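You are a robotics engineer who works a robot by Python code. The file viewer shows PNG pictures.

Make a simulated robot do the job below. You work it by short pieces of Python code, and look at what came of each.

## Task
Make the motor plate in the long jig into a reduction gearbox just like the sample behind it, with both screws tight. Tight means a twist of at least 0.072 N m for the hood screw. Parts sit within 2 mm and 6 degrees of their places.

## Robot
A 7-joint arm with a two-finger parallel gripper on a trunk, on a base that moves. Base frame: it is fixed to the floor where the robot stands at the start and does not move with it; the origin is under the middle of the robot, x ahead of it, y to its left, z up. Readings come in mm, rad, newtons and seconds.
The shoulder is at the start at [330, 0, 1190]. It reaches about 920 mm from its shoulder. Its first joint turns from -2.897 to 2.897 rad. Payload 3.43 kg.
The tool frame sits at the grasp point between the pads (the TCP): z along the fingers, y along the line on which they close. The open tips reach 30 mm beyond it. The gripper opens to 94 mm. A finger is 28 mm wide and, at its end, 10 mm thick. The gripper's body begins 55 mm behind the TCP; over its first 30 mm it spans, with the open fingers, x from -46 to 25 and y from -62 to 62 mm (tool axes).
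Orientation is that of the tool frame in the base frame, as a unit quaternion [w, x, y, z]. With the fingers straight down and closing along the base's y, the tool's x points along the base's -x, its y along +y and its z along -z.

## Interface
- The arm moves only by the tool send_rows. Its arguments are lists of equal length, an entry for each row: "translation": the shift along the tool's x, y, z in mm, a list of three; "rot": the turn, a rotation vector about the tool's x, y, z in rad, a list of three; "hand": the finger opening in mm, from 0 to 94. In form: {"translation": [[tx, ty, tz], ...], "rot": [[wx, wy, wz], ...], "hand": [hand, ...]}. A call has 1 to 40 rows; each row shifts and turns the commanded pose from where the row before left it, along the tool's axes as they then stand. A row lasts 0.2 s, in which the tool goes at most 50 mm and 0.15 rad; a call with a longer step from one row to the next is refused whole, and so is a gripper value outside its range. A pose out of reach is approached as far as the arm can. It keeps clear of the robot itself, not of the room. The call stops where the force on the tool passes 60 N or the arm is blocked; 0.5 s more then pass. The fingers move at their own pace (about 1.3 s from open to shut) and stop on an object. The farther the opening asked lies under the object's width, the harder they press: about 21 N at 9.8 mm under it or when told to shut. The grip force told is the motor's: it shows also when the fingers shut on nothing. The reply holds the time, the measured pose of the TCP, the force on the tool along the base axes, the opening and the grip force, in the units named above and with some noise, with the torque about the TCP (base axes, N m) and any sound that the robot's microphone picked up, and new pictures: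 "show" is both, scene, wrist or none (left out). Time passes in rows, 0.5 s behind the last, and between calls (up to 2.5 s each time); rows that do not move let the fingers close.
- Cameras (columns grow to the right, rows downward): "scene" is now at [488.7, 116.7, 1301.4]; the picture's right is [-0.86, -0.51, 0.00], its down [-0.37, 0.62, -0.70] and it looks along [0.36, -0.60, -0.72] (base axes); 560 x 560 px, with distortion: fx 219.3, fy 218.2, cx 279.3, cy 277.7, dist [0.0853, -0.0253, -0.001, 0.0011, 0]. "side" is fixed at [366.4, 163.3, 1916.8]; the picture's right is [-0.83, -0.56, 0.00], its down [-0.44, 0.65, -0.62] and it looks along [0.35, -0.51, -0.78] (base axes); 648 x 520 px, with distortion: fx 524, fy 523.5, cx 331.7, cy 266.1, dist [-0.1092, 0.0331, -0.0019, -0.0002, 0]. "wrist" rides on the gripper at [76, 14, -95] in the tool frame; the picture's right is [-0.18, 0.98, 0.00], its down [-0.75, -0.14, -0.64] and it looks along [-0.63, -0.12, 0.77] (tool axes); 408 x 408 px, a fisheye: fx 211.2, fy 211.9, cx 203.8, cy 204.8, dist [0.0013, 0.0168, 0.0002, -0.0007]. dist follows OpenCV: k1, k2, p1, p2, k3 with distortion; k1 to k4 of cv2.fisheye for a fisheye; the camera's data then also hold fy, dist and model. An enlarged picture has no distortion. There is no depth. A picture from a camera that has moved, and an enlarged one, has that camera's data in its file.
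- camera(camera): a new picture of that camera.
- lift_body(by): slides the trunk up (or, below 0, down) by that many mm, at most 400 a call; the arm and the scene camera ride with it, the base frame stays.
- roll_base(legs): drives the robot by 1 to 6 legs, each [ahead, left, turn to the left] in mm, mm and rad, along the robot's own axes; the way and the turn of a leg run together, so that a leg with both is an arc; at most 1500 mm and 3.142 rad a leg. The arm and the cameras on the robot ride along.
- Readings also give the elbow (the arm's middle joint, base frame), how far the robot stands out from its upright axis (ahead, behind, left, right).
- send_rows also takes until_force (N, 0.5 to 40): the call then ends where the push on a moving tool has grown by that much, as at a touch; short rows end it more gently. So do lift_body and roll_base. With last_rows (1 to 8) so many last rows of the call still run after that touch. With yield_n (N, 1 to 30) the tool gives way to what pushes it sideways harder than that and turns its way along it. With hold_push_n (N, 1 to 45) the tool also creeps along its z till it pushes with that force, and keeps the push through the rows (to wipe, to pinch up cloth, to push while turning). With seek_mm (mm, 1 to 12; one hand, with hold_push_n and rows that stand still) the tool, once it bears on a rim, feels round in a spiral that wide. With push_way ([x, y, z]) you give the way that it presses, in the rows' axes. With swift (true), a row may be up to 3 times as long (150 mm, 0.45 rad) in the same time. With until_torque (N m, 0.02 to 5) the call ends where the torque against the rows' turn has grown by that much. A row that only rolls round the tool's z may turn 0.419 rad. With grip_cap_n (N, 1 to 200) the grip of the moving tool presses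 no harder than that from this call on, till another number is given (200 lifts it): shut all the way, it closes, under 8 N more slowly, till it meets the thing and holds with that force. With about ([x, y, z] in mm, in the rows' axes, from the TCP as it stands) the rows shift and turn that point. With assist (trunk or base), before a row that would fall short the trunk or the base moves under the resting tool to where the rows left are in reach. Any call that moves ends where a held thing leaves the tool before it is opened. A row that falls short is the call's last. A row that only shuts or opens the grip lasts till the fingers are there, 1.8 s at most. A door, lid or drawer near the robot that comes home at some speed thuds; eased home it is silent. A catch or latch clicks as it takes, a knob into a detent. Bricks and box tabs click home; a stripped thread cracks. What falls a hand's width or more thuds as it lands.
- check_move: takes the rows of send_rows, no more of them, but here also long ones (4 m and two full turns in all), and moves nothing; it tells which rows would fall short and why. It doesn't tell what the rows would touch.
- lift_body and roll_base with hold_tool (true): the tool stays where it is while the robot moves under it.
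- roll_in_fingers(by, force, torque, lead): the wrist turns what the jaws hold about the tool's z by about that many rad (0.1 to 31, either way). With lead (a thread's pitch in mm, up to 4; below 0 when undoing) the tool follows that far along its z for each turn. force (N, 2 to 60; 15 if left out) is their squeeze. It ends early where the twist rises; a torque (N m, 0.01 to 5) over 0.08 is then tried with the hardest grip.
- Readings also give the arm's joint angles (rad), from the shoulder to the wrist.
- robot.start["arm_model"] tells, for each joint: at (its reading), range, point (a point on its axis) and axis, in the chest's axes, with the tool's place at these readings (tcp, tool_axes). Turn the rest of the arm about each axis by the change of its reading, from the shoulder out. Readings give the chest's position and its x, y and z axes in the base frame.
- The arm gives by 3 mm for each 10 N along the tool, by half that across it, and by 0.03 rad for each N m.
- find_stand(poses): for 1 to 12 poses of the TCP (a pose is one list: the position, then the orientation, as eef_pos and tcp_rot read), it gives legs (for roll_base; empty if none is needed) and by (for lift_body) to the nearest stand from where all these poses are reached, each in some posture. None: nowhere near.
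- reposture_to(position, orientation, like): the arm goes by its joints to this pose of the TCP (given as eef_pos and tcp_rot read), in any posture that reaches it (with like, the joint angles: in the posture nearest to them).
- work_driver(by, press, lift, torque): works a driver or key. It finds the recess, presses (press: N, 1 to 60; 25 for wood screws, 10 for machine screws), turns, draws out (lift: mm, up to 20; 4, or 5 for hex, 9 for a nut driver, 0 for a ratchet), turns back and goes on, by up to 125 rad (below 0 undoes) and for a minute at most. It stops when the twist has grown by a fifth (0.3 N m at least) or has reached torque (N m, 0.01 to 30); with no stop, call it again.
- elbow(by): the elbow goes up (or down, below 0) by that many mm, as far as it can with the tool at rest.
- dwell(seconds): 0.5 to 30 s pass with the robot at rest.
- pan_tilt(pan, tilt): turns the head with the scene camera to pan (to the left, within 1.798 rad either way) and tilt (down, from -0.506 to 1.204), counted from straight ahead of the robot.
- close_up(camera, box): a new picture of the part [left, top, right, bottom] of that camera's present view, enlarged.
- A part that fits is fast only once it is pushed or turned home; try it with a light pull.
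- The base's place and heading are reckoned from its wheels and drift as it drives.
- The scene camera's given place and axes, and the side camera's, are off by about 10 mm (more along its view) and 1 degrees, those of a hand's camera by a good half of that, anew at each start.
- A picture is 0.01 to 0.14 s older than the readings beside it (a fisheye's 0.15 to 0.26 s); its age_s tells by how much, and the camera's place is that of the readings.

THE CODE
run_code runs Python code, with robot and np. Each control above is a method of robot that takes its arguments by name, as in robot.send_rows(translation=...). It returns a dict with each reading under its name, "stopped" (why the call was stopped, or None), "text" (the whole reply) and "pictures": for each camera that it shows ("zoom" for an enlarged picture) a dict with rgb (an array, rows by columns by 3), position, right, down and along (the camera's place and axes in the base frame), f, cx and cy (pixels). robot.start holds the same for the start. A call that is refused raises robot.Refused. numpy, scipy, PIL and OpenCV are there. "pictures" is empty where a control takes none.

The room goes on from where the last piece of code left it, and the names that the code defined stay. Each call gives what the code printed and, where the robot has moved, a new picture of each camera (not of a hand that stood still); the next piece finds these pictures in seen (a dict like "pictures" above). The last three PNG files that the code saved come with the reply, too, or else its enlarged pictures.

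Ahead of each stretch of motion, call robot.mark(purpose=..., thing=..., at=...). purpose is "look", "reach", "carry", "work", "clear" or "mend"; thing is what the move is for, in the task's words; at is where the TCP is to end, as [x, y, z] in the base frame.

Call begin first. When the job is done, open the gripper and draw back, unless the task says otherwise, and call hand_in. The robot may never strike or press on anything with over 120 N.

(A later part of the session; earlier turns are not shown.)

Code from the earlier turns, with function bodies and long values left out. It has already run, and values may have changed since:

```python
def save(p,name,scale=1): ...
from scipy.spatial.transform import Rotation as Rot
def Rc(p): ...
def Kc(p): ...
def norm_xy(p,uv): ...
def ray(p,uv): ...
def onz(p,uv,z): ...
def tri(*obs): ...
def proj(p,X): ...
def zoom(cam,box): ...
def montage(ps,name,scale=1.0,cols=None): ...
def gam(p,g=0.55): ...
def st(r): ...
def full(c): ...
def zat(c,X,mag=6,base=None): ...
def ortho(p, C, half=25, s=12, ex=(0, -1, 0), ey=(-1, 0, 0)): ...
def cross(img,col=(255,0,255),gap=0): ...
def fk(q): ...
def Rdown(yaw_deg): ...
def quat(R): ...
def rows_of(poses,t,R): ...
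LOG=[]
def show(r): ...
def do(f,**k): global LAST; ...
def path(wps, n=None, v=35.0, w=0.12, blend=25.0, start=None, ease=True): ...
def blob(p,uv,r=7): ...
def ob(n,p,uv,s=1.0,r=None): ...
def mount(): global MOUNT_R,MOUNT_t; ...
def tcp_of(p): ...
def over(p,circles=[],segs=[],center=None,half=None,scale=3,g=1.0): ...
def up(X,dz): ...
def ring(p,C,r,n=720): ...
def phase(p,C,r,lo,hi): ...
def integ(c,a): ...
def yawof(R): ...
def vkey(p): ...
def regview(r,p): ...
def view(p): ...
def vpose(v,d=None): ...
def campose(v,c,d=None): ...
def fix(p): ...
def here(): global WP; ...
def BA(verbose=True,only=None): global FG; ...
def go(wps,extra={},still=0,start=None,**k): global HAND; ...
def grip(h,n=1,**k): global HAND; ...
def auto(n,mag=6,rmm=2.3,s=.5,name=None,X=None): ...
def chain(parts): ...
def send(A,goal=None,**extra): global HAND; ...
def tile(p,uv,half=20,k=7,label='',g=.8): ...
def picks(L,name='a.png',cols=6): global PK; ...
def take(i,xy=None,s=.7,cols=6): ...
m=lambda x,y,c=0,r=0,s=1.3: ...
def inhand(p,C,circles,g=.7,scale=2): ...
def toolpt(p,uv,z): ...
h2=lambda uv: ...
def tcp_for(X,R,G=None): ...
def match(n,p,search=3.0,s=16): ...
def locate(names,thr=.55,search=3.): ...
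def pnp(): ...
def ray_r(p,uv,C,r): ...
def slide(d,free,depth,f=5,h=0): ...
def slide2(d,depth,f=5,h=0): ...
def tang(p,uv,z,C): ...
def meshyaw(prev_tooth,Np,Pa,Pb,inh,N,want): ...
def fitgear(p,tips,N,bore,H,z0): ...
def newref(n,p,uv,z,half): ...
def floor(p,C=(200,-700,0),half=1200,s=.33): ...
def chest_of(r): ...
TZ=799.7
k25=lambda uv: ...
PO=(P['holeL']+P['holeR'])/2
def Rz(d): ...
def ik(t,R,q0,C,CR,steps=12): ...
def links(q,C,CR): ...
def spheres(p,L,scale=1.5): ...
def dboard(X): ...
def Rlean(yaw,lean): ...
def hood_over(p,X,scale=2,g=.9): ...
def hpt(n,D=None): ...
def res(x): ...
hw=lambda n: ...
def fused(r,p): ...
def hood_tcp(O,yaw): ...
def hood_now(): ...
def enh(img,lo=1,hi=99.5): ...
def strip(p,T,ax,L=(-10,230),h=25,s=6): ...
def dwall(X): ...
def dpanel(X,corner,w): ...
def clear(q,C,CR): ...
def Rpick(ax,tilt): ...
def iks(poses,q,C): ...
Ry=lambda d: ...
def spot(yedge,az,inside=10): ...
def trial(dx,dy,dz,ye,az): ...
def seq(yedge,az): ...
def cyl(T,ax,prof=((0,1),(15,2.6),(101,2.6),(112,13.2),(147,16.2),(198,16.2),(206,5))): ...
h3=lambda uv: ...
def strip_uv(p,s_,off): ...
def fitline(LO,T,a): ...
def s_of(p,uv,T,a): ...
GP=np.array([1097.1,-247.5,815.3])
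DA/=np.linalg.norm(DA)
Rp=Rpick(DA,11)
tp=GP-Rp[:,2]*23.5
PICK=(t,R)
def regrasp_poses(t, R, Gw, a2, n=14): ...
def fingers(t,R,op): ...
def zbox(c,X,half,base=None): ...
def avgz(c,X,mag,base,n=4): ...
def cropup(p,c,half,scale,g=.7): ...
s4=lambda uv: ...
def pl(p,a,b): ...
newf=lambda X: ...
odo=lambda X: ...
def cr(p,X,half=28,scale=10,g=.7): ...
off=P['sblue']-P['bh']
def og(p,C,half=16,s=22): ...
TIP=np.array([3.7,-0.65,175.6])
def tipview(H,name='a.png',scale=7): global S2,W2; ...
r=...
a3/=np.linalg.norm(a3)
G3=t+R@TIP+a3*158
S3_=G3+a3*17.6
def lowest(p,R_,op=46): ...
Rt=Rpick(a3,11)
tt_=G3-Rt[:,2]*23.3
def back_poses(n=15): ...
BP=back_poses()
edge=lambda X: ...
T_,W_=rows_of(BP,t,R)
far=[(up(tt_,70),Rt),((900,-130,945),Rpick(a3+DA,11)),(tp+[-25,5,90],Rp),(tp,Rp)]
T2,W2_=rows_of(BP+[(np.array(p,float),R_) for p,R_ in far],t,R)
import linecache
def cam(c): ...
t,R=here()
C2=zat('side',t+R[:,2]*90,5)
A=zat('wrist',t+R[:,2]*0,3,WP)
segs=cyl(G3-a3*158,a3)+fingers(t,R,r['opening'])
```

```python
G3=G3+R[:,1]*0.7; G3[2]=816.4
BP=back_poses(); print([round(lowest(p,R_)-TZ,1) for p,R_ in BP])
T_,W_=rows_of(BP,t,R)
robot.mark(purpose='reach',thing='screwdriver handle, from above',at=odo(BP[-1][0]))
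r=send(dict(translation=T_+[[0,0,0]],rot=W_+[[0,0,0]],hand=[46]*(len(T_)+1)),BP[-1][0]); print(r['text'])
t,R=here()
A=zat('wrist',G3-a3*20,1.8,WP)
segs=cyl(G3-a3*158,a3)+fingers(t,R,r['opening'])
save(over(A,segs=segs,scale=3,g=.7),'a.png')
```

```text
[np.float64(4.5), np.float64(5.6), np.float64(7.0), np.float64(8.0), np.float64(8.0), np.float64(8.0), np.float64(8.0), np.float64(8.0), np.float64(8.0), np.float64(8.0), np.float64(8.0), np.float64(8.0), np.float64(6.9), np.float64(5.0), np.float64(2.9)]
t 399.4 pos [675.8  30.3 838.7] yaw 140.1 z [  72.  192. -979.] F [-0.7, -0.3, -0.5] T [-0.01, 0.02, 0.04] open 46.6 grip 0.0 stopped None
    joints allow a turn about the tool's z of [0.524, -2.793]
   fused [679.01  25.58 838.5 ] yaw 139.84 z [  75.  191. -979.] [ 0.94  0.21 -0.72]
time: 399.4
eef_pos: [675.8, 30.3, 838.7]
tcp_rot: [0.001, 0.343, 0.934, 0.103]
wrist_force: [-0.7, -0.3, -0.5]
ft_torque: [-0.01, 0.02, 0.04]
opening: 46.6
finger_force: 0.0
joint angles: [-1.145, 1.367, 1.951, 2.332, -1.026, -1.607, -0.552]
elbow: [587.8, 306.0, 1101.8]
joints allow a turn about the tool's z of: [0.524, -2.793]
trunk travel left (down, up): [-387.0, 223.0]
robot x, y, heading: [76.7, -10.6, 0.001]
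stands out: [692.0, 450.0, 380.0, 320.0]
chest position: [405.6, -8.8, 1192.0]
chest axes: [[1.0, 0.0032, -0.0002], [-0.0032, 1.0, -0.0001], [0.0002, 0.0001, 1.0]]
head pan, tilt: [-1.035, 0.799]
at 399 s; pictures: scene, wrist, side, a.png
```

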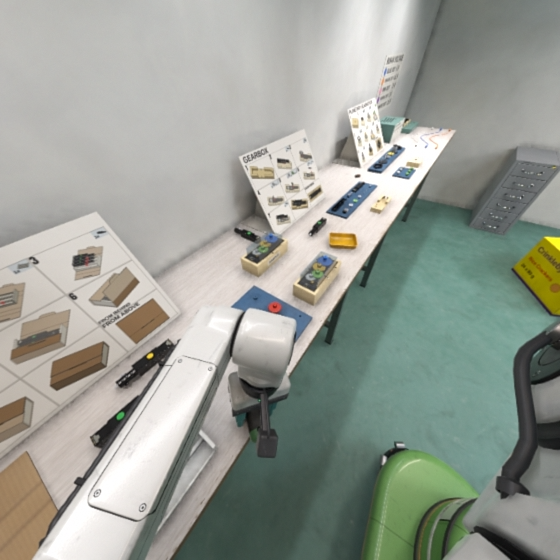

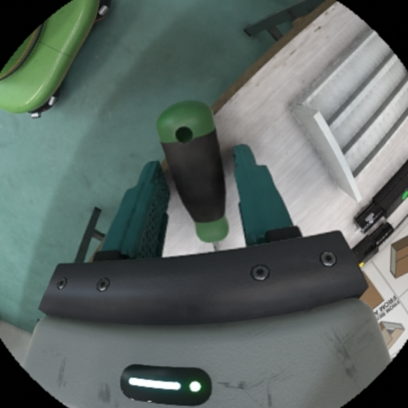

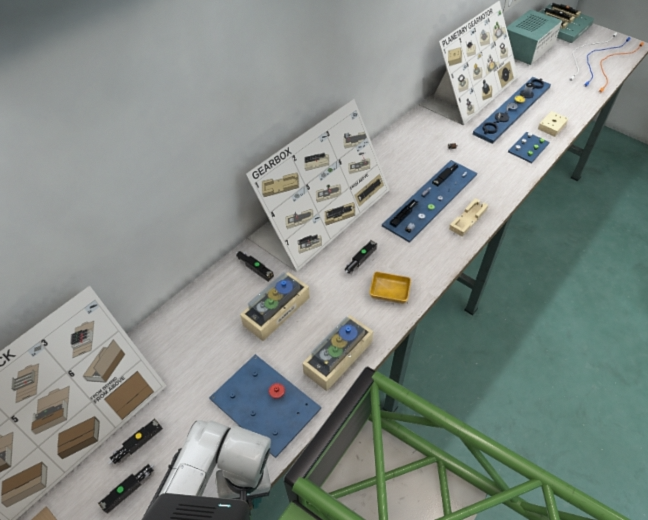

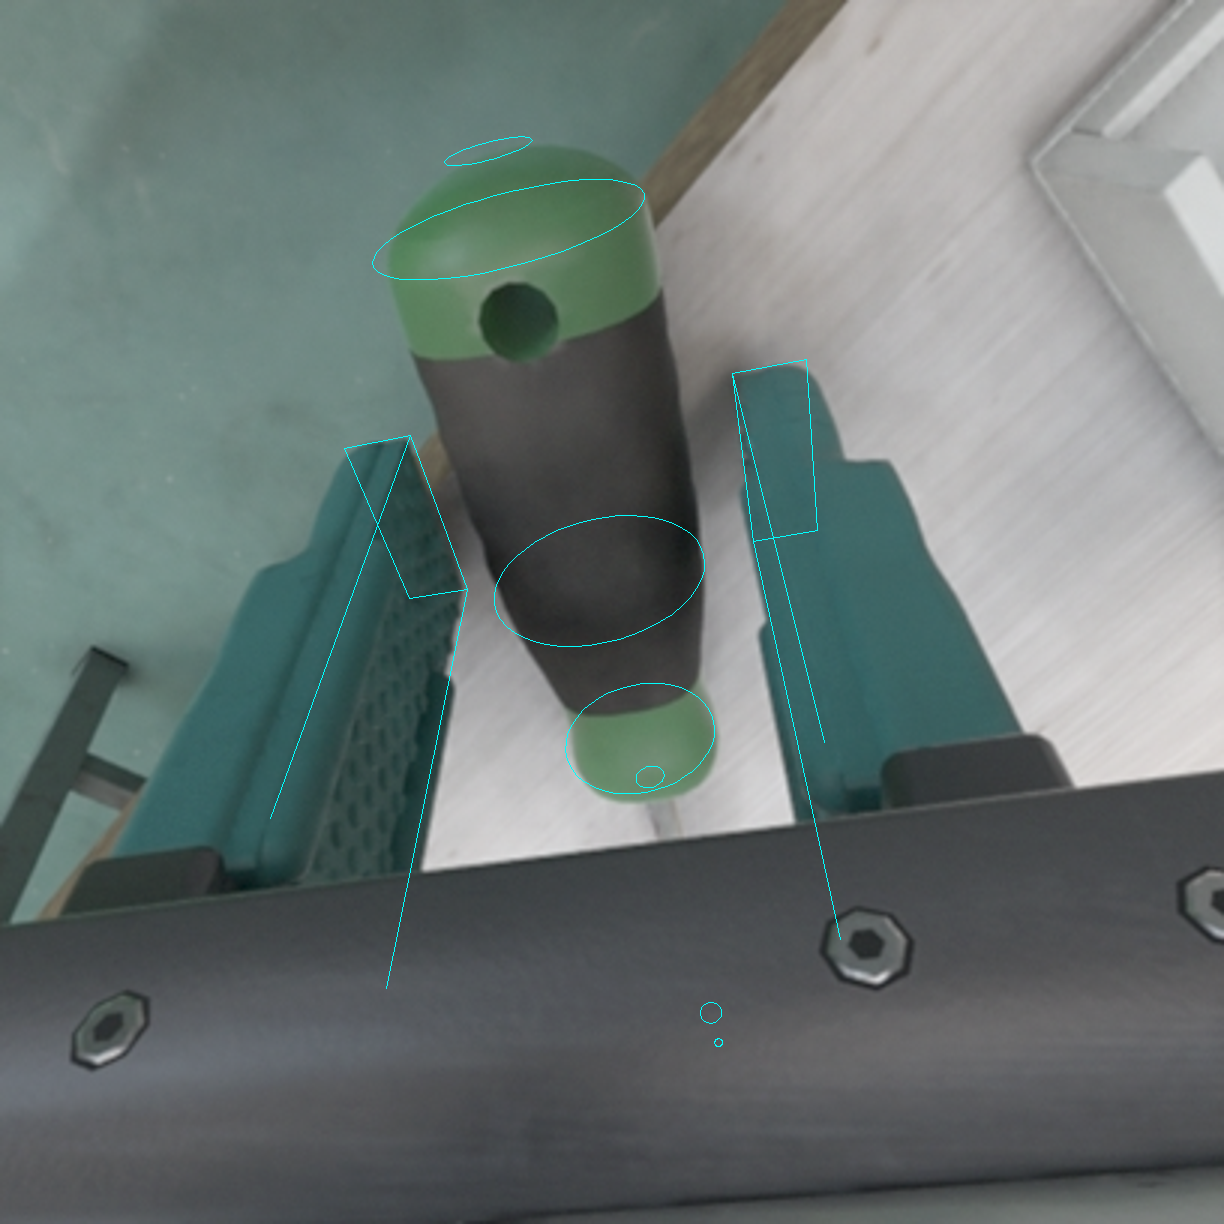

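```python
r=grip(18); t,R=here(); GRIP3=(t.copy(),R.copy())
GT3=R.T@(G3-t); GT3[1]=0; AX3=R.T@a3; print(GT3,AX3)
ang=np.arctan2(DA[1],DA[0])-np.arctan2(a3[1],a3[0]); Rf=Rot.from_rotvec([0,0,ang]).as_matrix()@R; Rm=Rot.from_rotvec([0,0,ang*.55]).as_matrix()@R
tf=GP-Rf@GT3; tf[2]=t[2]; print(np.degrees(ang),tf,Rf[:,2])
wps=[(up(t,75),R,18),((890,-120,955),Rm,18),(tf+[-8,2,100],Rf,18),(up(tf,10),Rf,18)]
A=path(wps,start=(t,R),v=32,w=.11,blend=60)
print(len(A['rot'])); print(robot.check_move(**A)['text'])
tt,RR=t.copy(),R.copy()
for T_,W_ in zip(A['translation'],A['rot']):
    tt=tt+RR@T_; RR=RR@Rot.from_rotvec(W_).as_matrix(); print(np.round(tt),'tip',np.round(tt+RR@(GT3-AX3*158)))
Z=zat('wrist',G3-a3*20,1.8,WP)
save(over(Z,segs=cyl(t+R@(GT3-AX3*158),a3)+fingers(t,R,r['opening']),scale=2,g=.7),'a.png')
```

```text
t 400.2 pos [676.   30.6 838.2] yaw 140.2 z [  72.  192. -979.] F [-0.4, -0.4, 0.2] T [-0.02, 0.02, -0.01] open 31.5 grip 20.4 stopped None
    mean force [0.05, -0.14, -0.14]
    joints allow a turn about the tool's z of [0.524, -2.793]
[ 0.41  0.   21.96] [ 1.  0. -0.]
-62.85563306630971 [1092.51 -248.35  838.01] [ 0.2   0.02 -0.98]
24
every row is in reach
[679.  26. 847.] tip [801. -71. 815.]
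[679.  26. 864.] tip [801. -71. 832.]
[680.  25. 889.] tip [801. -73. 857.]
[690.  18. 910.] tip [809. -83. 877.]
[711.   4. 919.] tip [ 823. -104.  887.]
[736. -13. 924.] tip [ 840. -129.  892.]
[760. -31. 929.] tip [ 856. -153.  897.]
[785. -48. 934.] tip [ 872. -177.  902.]
[810. -65. 939.] tip [ 888. -200.  907.]
[835. -82. 944.] tip [ 903. -223.  912.]
[860. -99. 949.] tip [ 918. -244.  916.]
[ 885. -116.  951.] tip [ 933. -265.  919.]
[ 911. -133.  952.] tip [ 948. -285.  920.]
[ 936. -150.  951.] tip [ 964. -304.  919.]
[ 962. -167.  949.] tip [ 979. -322.  916.]
[ 988. -183.  946.] tip [ 995. -339.  914.]
[1013. -200.  944.] tip [1010. -356.  912.]
[1039. -217.  942.] tip [1026. -372.  910.]
[1063. -232.  937.] tip [1040. -386.  905.]
[1079. -242.  924.] tip [1051. -396.  891.]
[1088. -247.  900.] tip [1057. -400.  868.]
[1090. -248.  874.] tip [1059. -400.  842.]
[1092. -248.  857.] tip [1061. -401.  824.]
[1093. -248.  848.] tip [1061. -401.  816.]
at 400 s; pictures: scene, wrist, side, a.png
```

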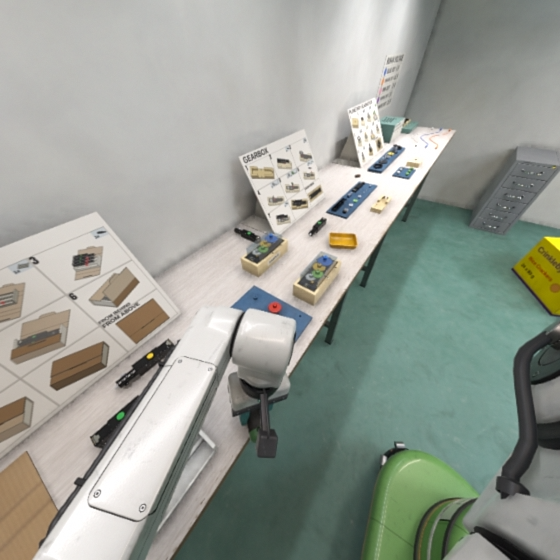

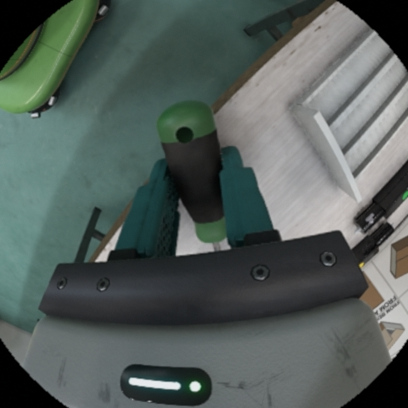

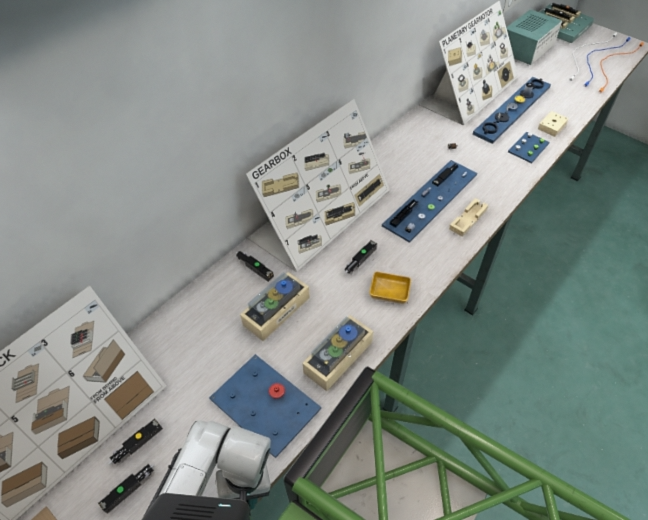

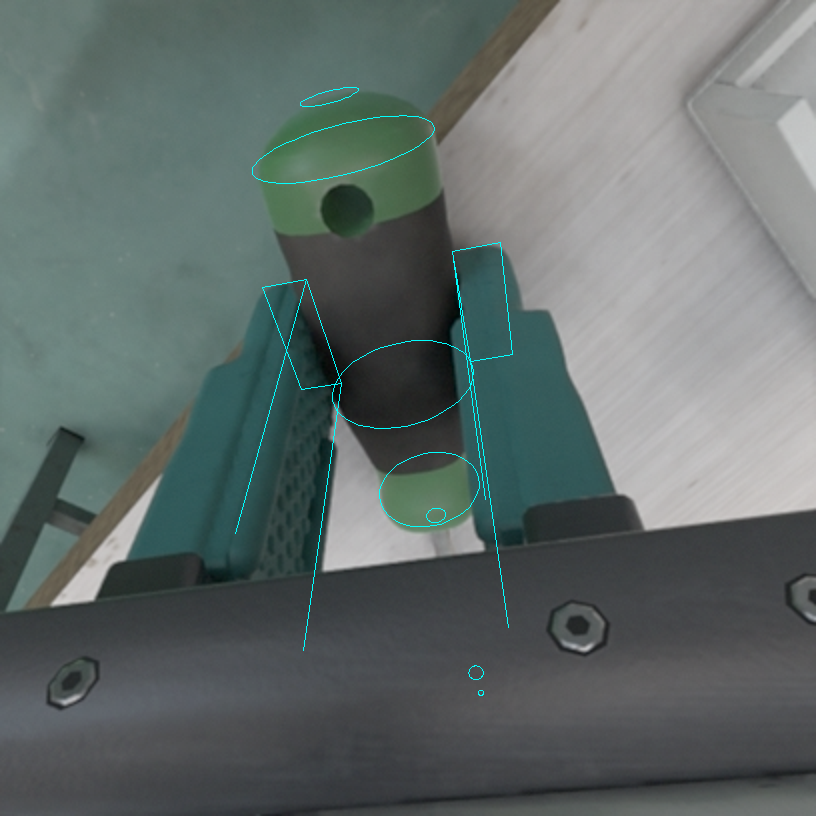

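```python
tf=tf+[-4,0,0]
wps=[(up(t,75),R,18),((890,-115,960),Rm,18),(tf+[-8,2,100],Rf,18),(up(tf,10),Rf,18)]
robot.mark(purpose='carry',thing='screwdriver back to its place',at=odo(tf))
r=go(wps,v=32,w=.11,blend=60,still=1); print(r['text'])
t,R=here()
Z=zat('wrist',t+R@(GT3-AX3*20),1.8,WP); C=zat('side',GP-DA*50,4)
segs=cyl(t+R@(GT3-AX3*158),R@AX3)+fingers(t,R,r['opening'])
save(over(Z,segs=segs,scale=2,g=.7),'a.png'); save(over(C,segs=segs,scale=2,g=.8),'b.png')
```

```text
t 405.5 pos [1083.9 -244.7  850.4] yaw 76.9 z [ 203.   18. -979.] F [0.4, -0.3, -0.7] T [0.02, -0.02, -0.01] open 31.5 grip 20.9 stopped None
    joints allow a turn about the tool's z of [1.571, -4.189]
   fused [1086.56 -250.46  850.55] yaw 76.77 z [ 203.   16. -979.]  err to goal [-1.94 -2.11  2.55]
time: 405.5
eef_pos: [1083.9, -244.7, 850.4]
tcp_rot: [0.056, 0.781, 0.616, 0.086]
wrist_force: [0.4, -0.3, -0.7]
ft_torque: [0.02, -0.02, -0.01]
opening: 31.5
finger_force: 20.9
joint angles: [0.105, 1.351, 1.419, 0.351, -1.243, -1.241, 1.325]
elbow: [766.1, -81.5, 1114.8]
joints allow a turn about the tool's z of: [1.571, -4.189]
trunk travel left (down, up): [-387.0, 223.0]
robot x, y, heading: [76.7, -10.6, 0.001]
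stands out: [1047.0, 450.0, 304.0, 320.0]
chest position: [406.2, -7.8, 1190.8]
chest axes: [[1.0, 0.0032, -0.0003], [-0.0032, 1.0, 0.0], [0.0003, 0.0, 1.0]]
head pan, tilt: [-1.035, 0.799]
at 405 s; pictures: scene, wrist, side, a.png, b.png
```

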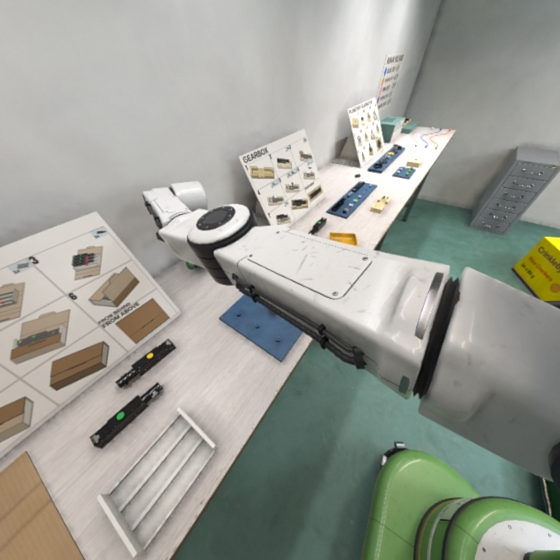

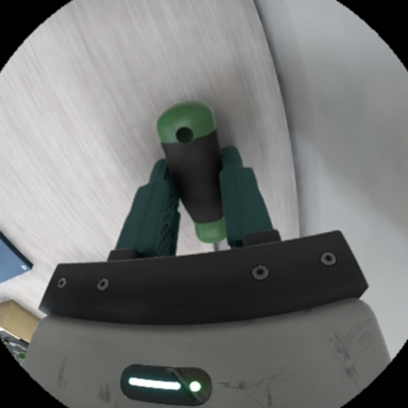

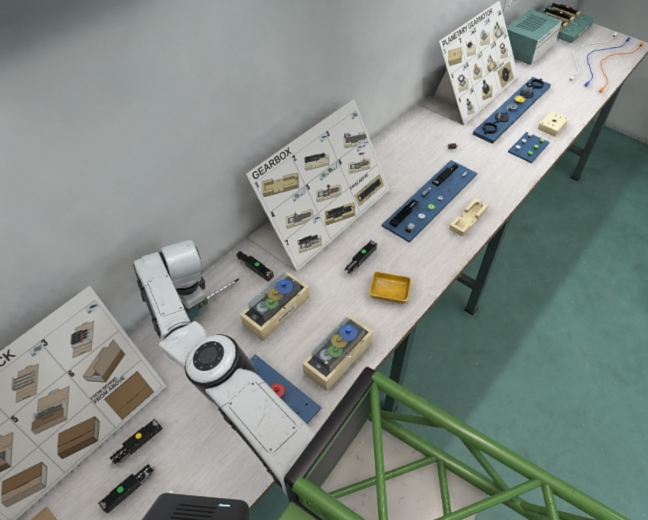

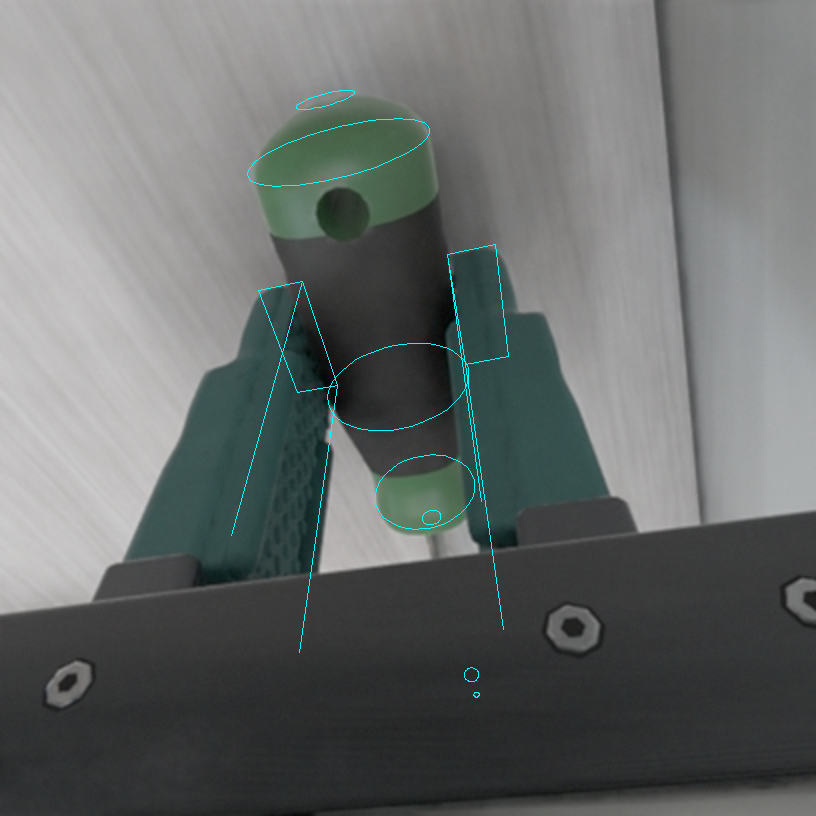

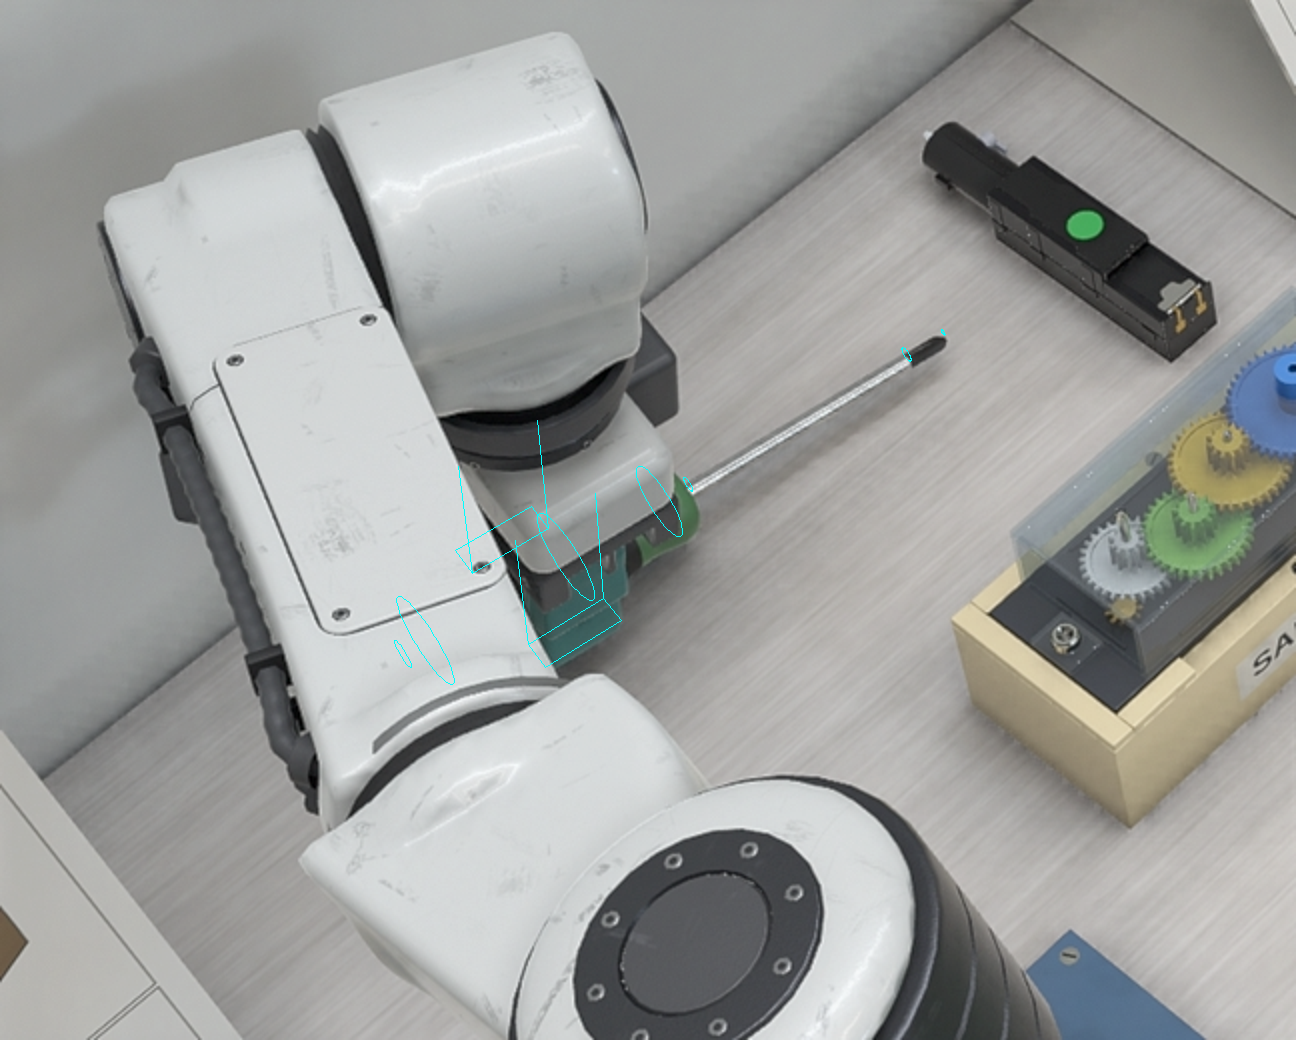

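```python
poses=[(t+[-d*.2,0,-d],R) for d in (4,7.3,9.6,11.1,12.1,12.9,13.7)]
T_,W_=rows_of(poses,t,R); A=dict(translation=T_+[[0,0,0]],rot=W_+[[0,0,0]],hand=[18]*8)
c=robot.check_move(**A)['text']; print(c)
if 'every row' in c:
    r=send(A,tf,until_force=3)
```

```text
every row is in reach
t 407.4 pos [1082.5 -243.1  838.4] yaw 76.9 z [ 203.   18. -979.] F [-0.6, 0.2, -0.5] T [0.06, -0.02, -0.01] open 31.5 grip 21.2 stopped stopped in row 7: the force on the tool changed by as much as was asked; the commanded pose now lies on the row's line, as far along as the tool got
    joints allow a turn about the tool's z of [1.571, -4.363]
    stopped in row 7 the force on the tool changed by as much as was asked; the commanded pose now lies on the row's line, as far along as the tool got
   fused [1085.29 -249.64  838.16] yaw 76.77 z [ 202.   17. -979.] [-3.21 -1.29  0.15]
at 407 s; pictures: scene, wrist, side
```

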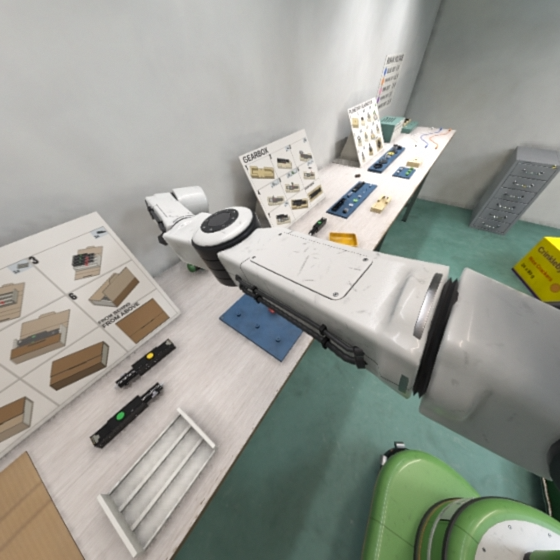

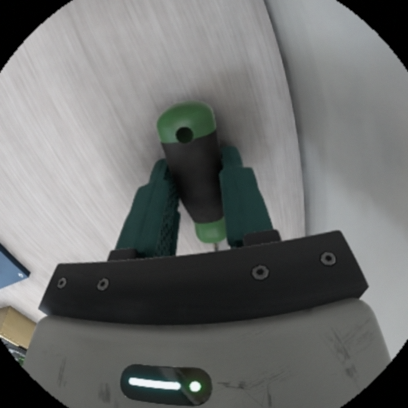

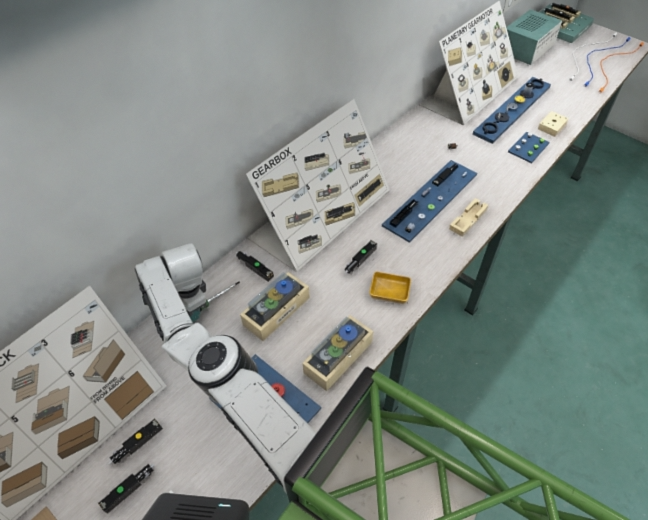

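```python
t,R=here(); end=np.array([880,-130,1010.])
robot.mark(purpose='clear',thing='screwdriver',at=odo(end))
r=grip(46)
wps=[(t-R[:,2]*75,R,46),(end,Rdown(85),70)]
A=path(wps,start=(t,R),v=30,blend=40); c=robot.check_move(**A)['text']; print(c)
if 'every row' in c:
    r=go(wps,v=30,blend=40,still=1,start=(t,R)); print(r['text'])
SB=full('side')
M=avgz('side',up(PO,12),6,SB); Sm=avgz('side',up(PO,12)+off,6,SB); Dd=zat('side',GP-DA*55,5,SB)
save(gam(M,.8),'a.png',2); save(gam(Sm,.8),'b.png',2); save(over(Dd,segs=cyl(GP-DA*158,DA),scale=2,g=.8),'c.png')
```

```text
t 408.2 pos [1082.7 -243.3  837.9] yaw 76.9 z [ 203.   18. -979.] F [0.3, -0.1, -0.1] T [-0.04, 0.02, 0.0] open 46.4 grip 0.0 stopped None
    mean force [0.0, -0.01, -0.03]
    joints allow a turn about the tool's z of [1.571, -4.363]
every row is in reach
t 411.4 pos [ 876.  -124.  1007.8] yaw 85.4 z [   -2.    -4. -1000.] F [0.1, 0.2, -0.7] T [0.02, -0.05, -0.01] open 70.3 grip 0.1 stopped None
    joints allow a turn about the tool's z of [2.269, -3.665]
   fused [ 879.44 -129.41 1010.53] yaw 85.15 z [   -0.    -3. -1000.]  err to goal [-0.56  0.59  0.53]
time: 411.4
eef_pos: [876.0, -124.0, 1007.8]
tcp_rot: [0.001, 0.735, 0.678, -0.002]
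wrist_force: [0.1, 0.2, -0.7]
ft_torque: [0.02, -0.05, -0.01]
opening: 70.3
finger_force: 0.1
joint angles: [-0.59, 1.466, 1.391, 1.644, -1.478, -1.754, 0.62]
elbow: [735.8, 168.4, 1156.6]
joints allow a turn about the tool's z of: [2.269, -3.665]
trunk travel left (down, up): [-387.0, 223.0]
robot x, y, heading: [76.7, -10.6, 0.001]
stands out: [905.0, 450.0, 304.0, 320.0]
chest position: [405.3, -7.9, 1188.9]
chest axes: [[1.0, 0.0032, -0.0002], [-0.0032, 1.0, -0.0001], [0.0002, 0.0001, 1.0]]
head pan, tilt: [-1.035, 0.799]
at 411 s; pictures: scene, wrist, side, a.png, b.png, c.png
```

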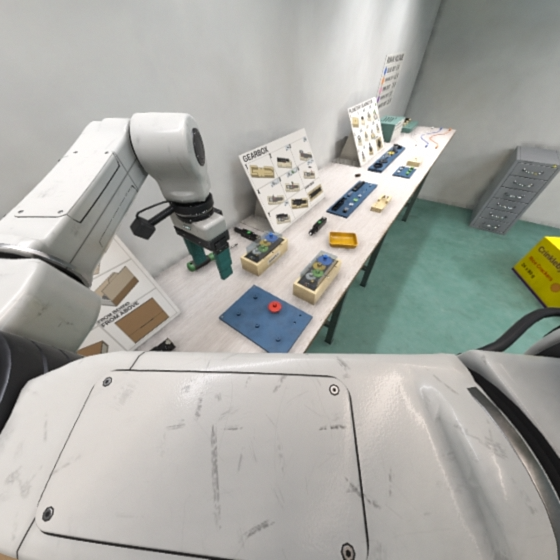

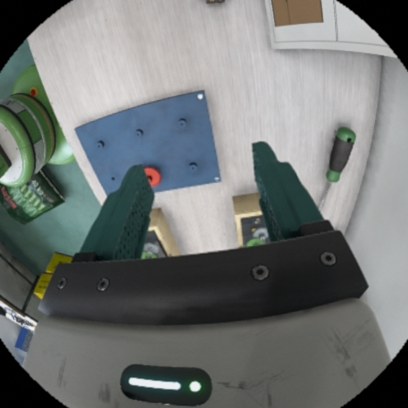

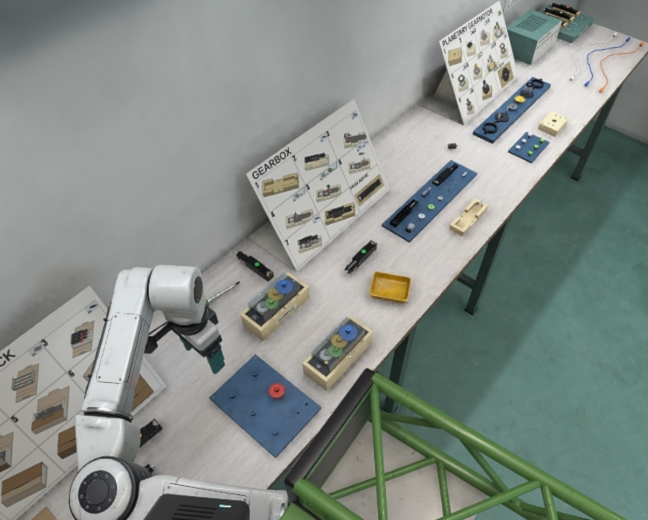

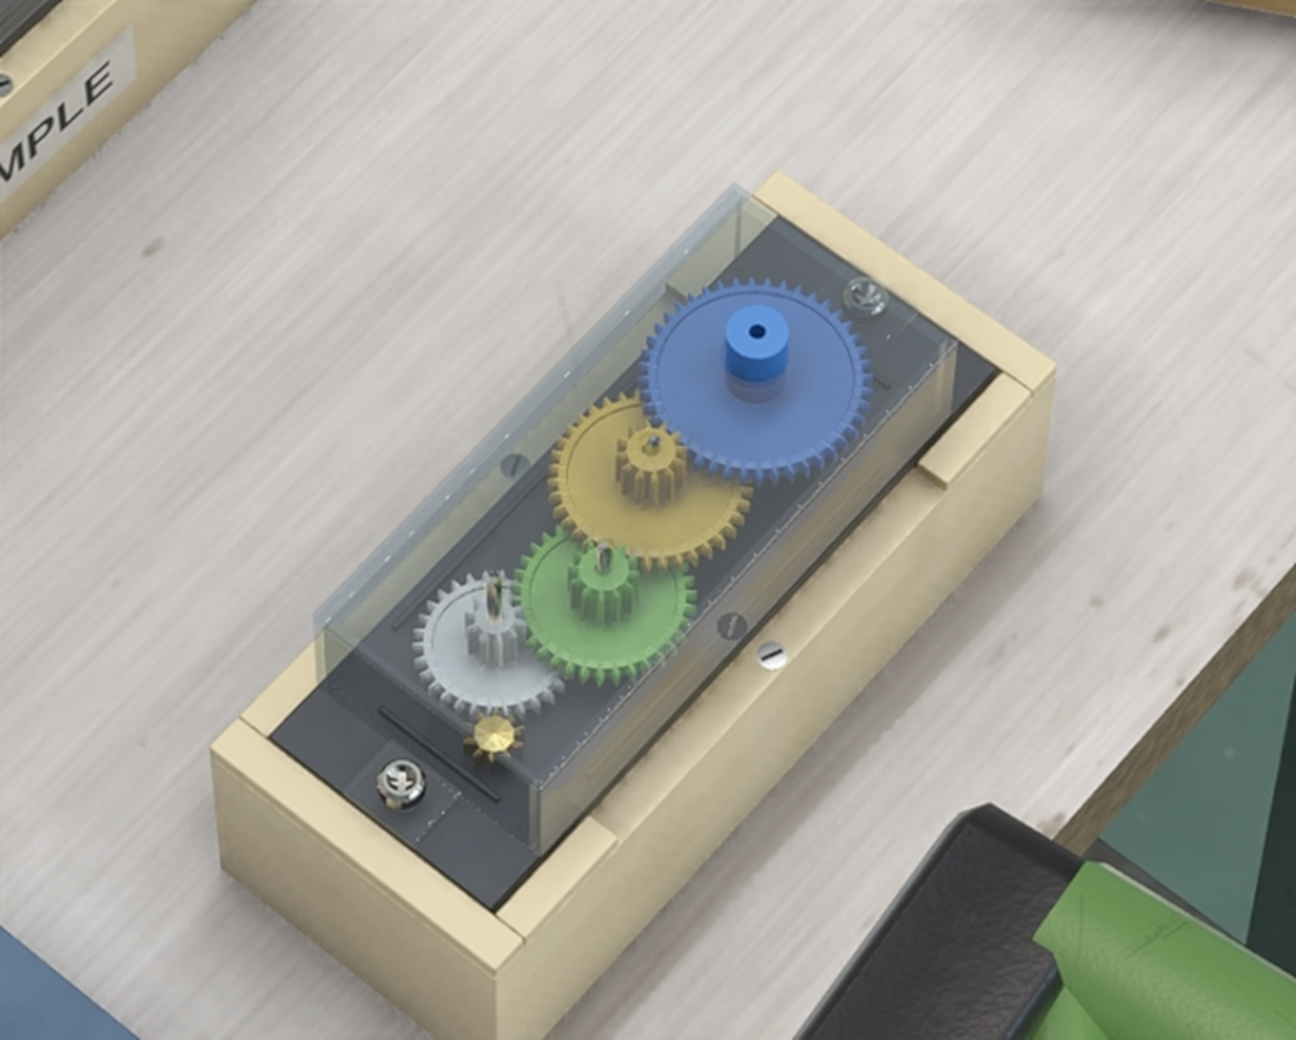

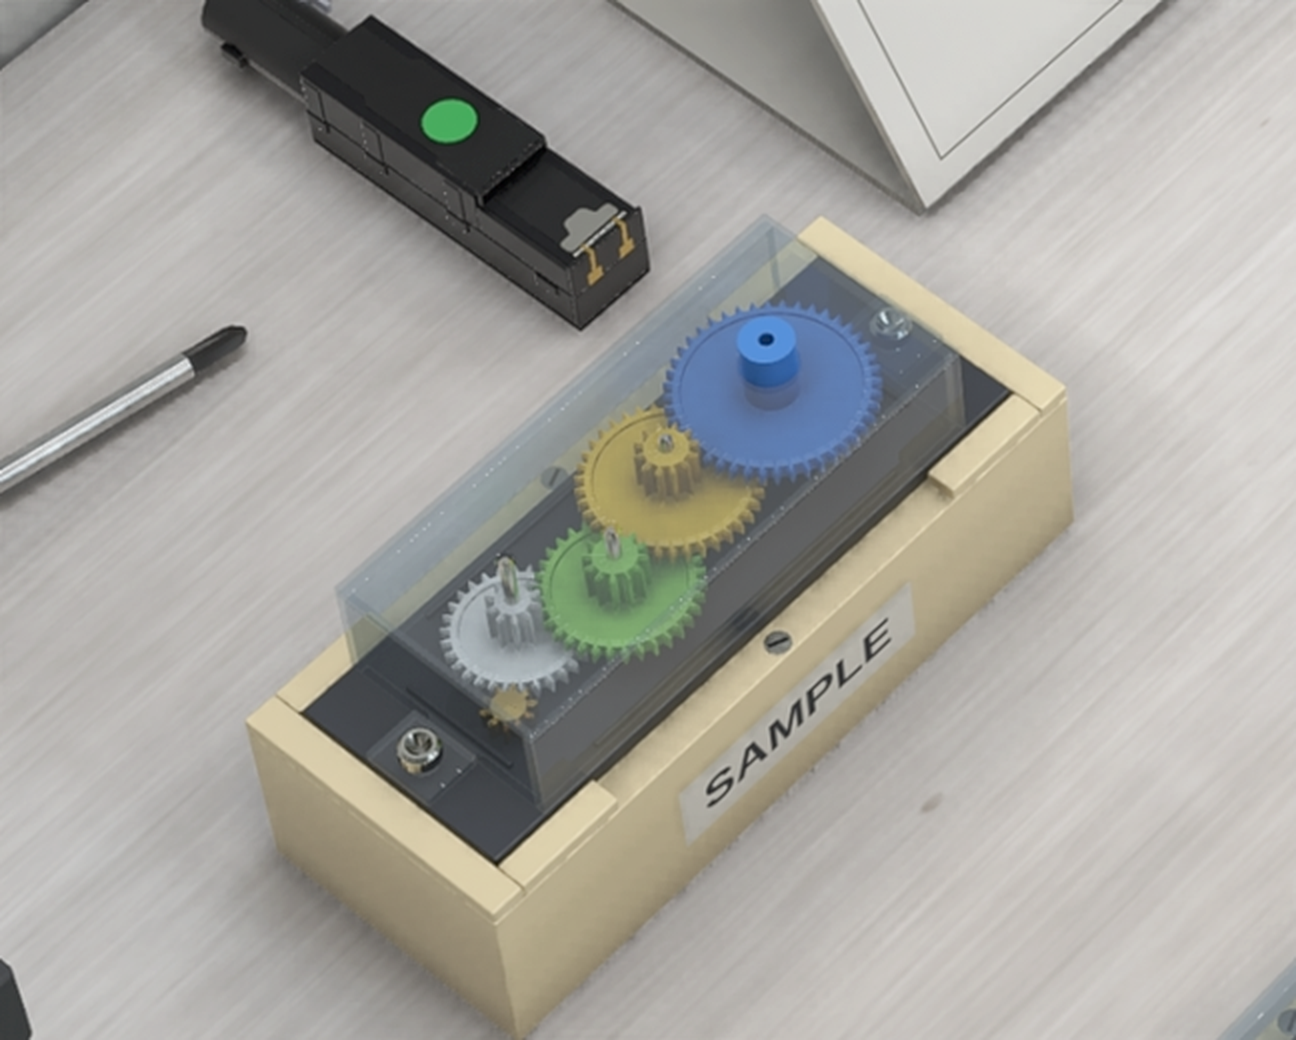

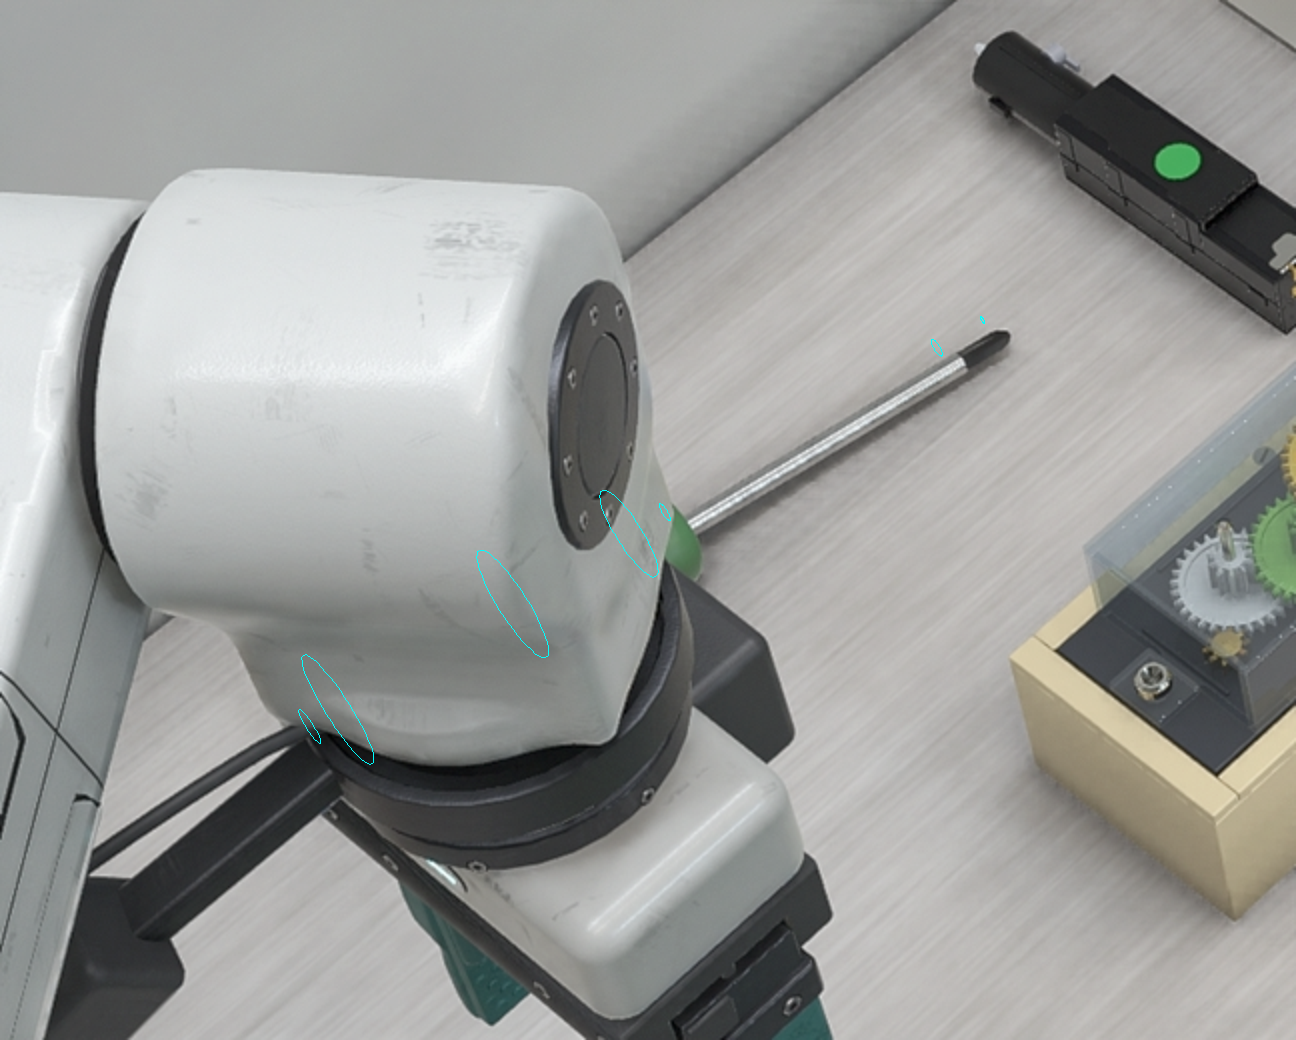

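```python
print(robot.start['pictures'].keys())
p0=robot.start['pictures'].get('side')
if p0 is not None: montage([p0,full('side')],'a.png',1.3)
b=full('scene'); montage([gam(zat('scene',up(PO,10),6,b),.8),gam(zat('scene',up(PO,10)+off,6,b),.8)],'b.png',1.5)
save(over(zat('wrist',GP-DA*40,3),segs=cyl(GP-DA*158,DA),scale=2,g=.8),'c.png')
print([ (round(r_['time']),r_.get('sound')) for r_ in LOG if 'sound' in r_['text'] or 'heard' in r_['text']])
```

```text
dict_keys(['scene', 'wrist', 'side'])
[]
at 411 s; pictures: a.png, b.png, c.png
```

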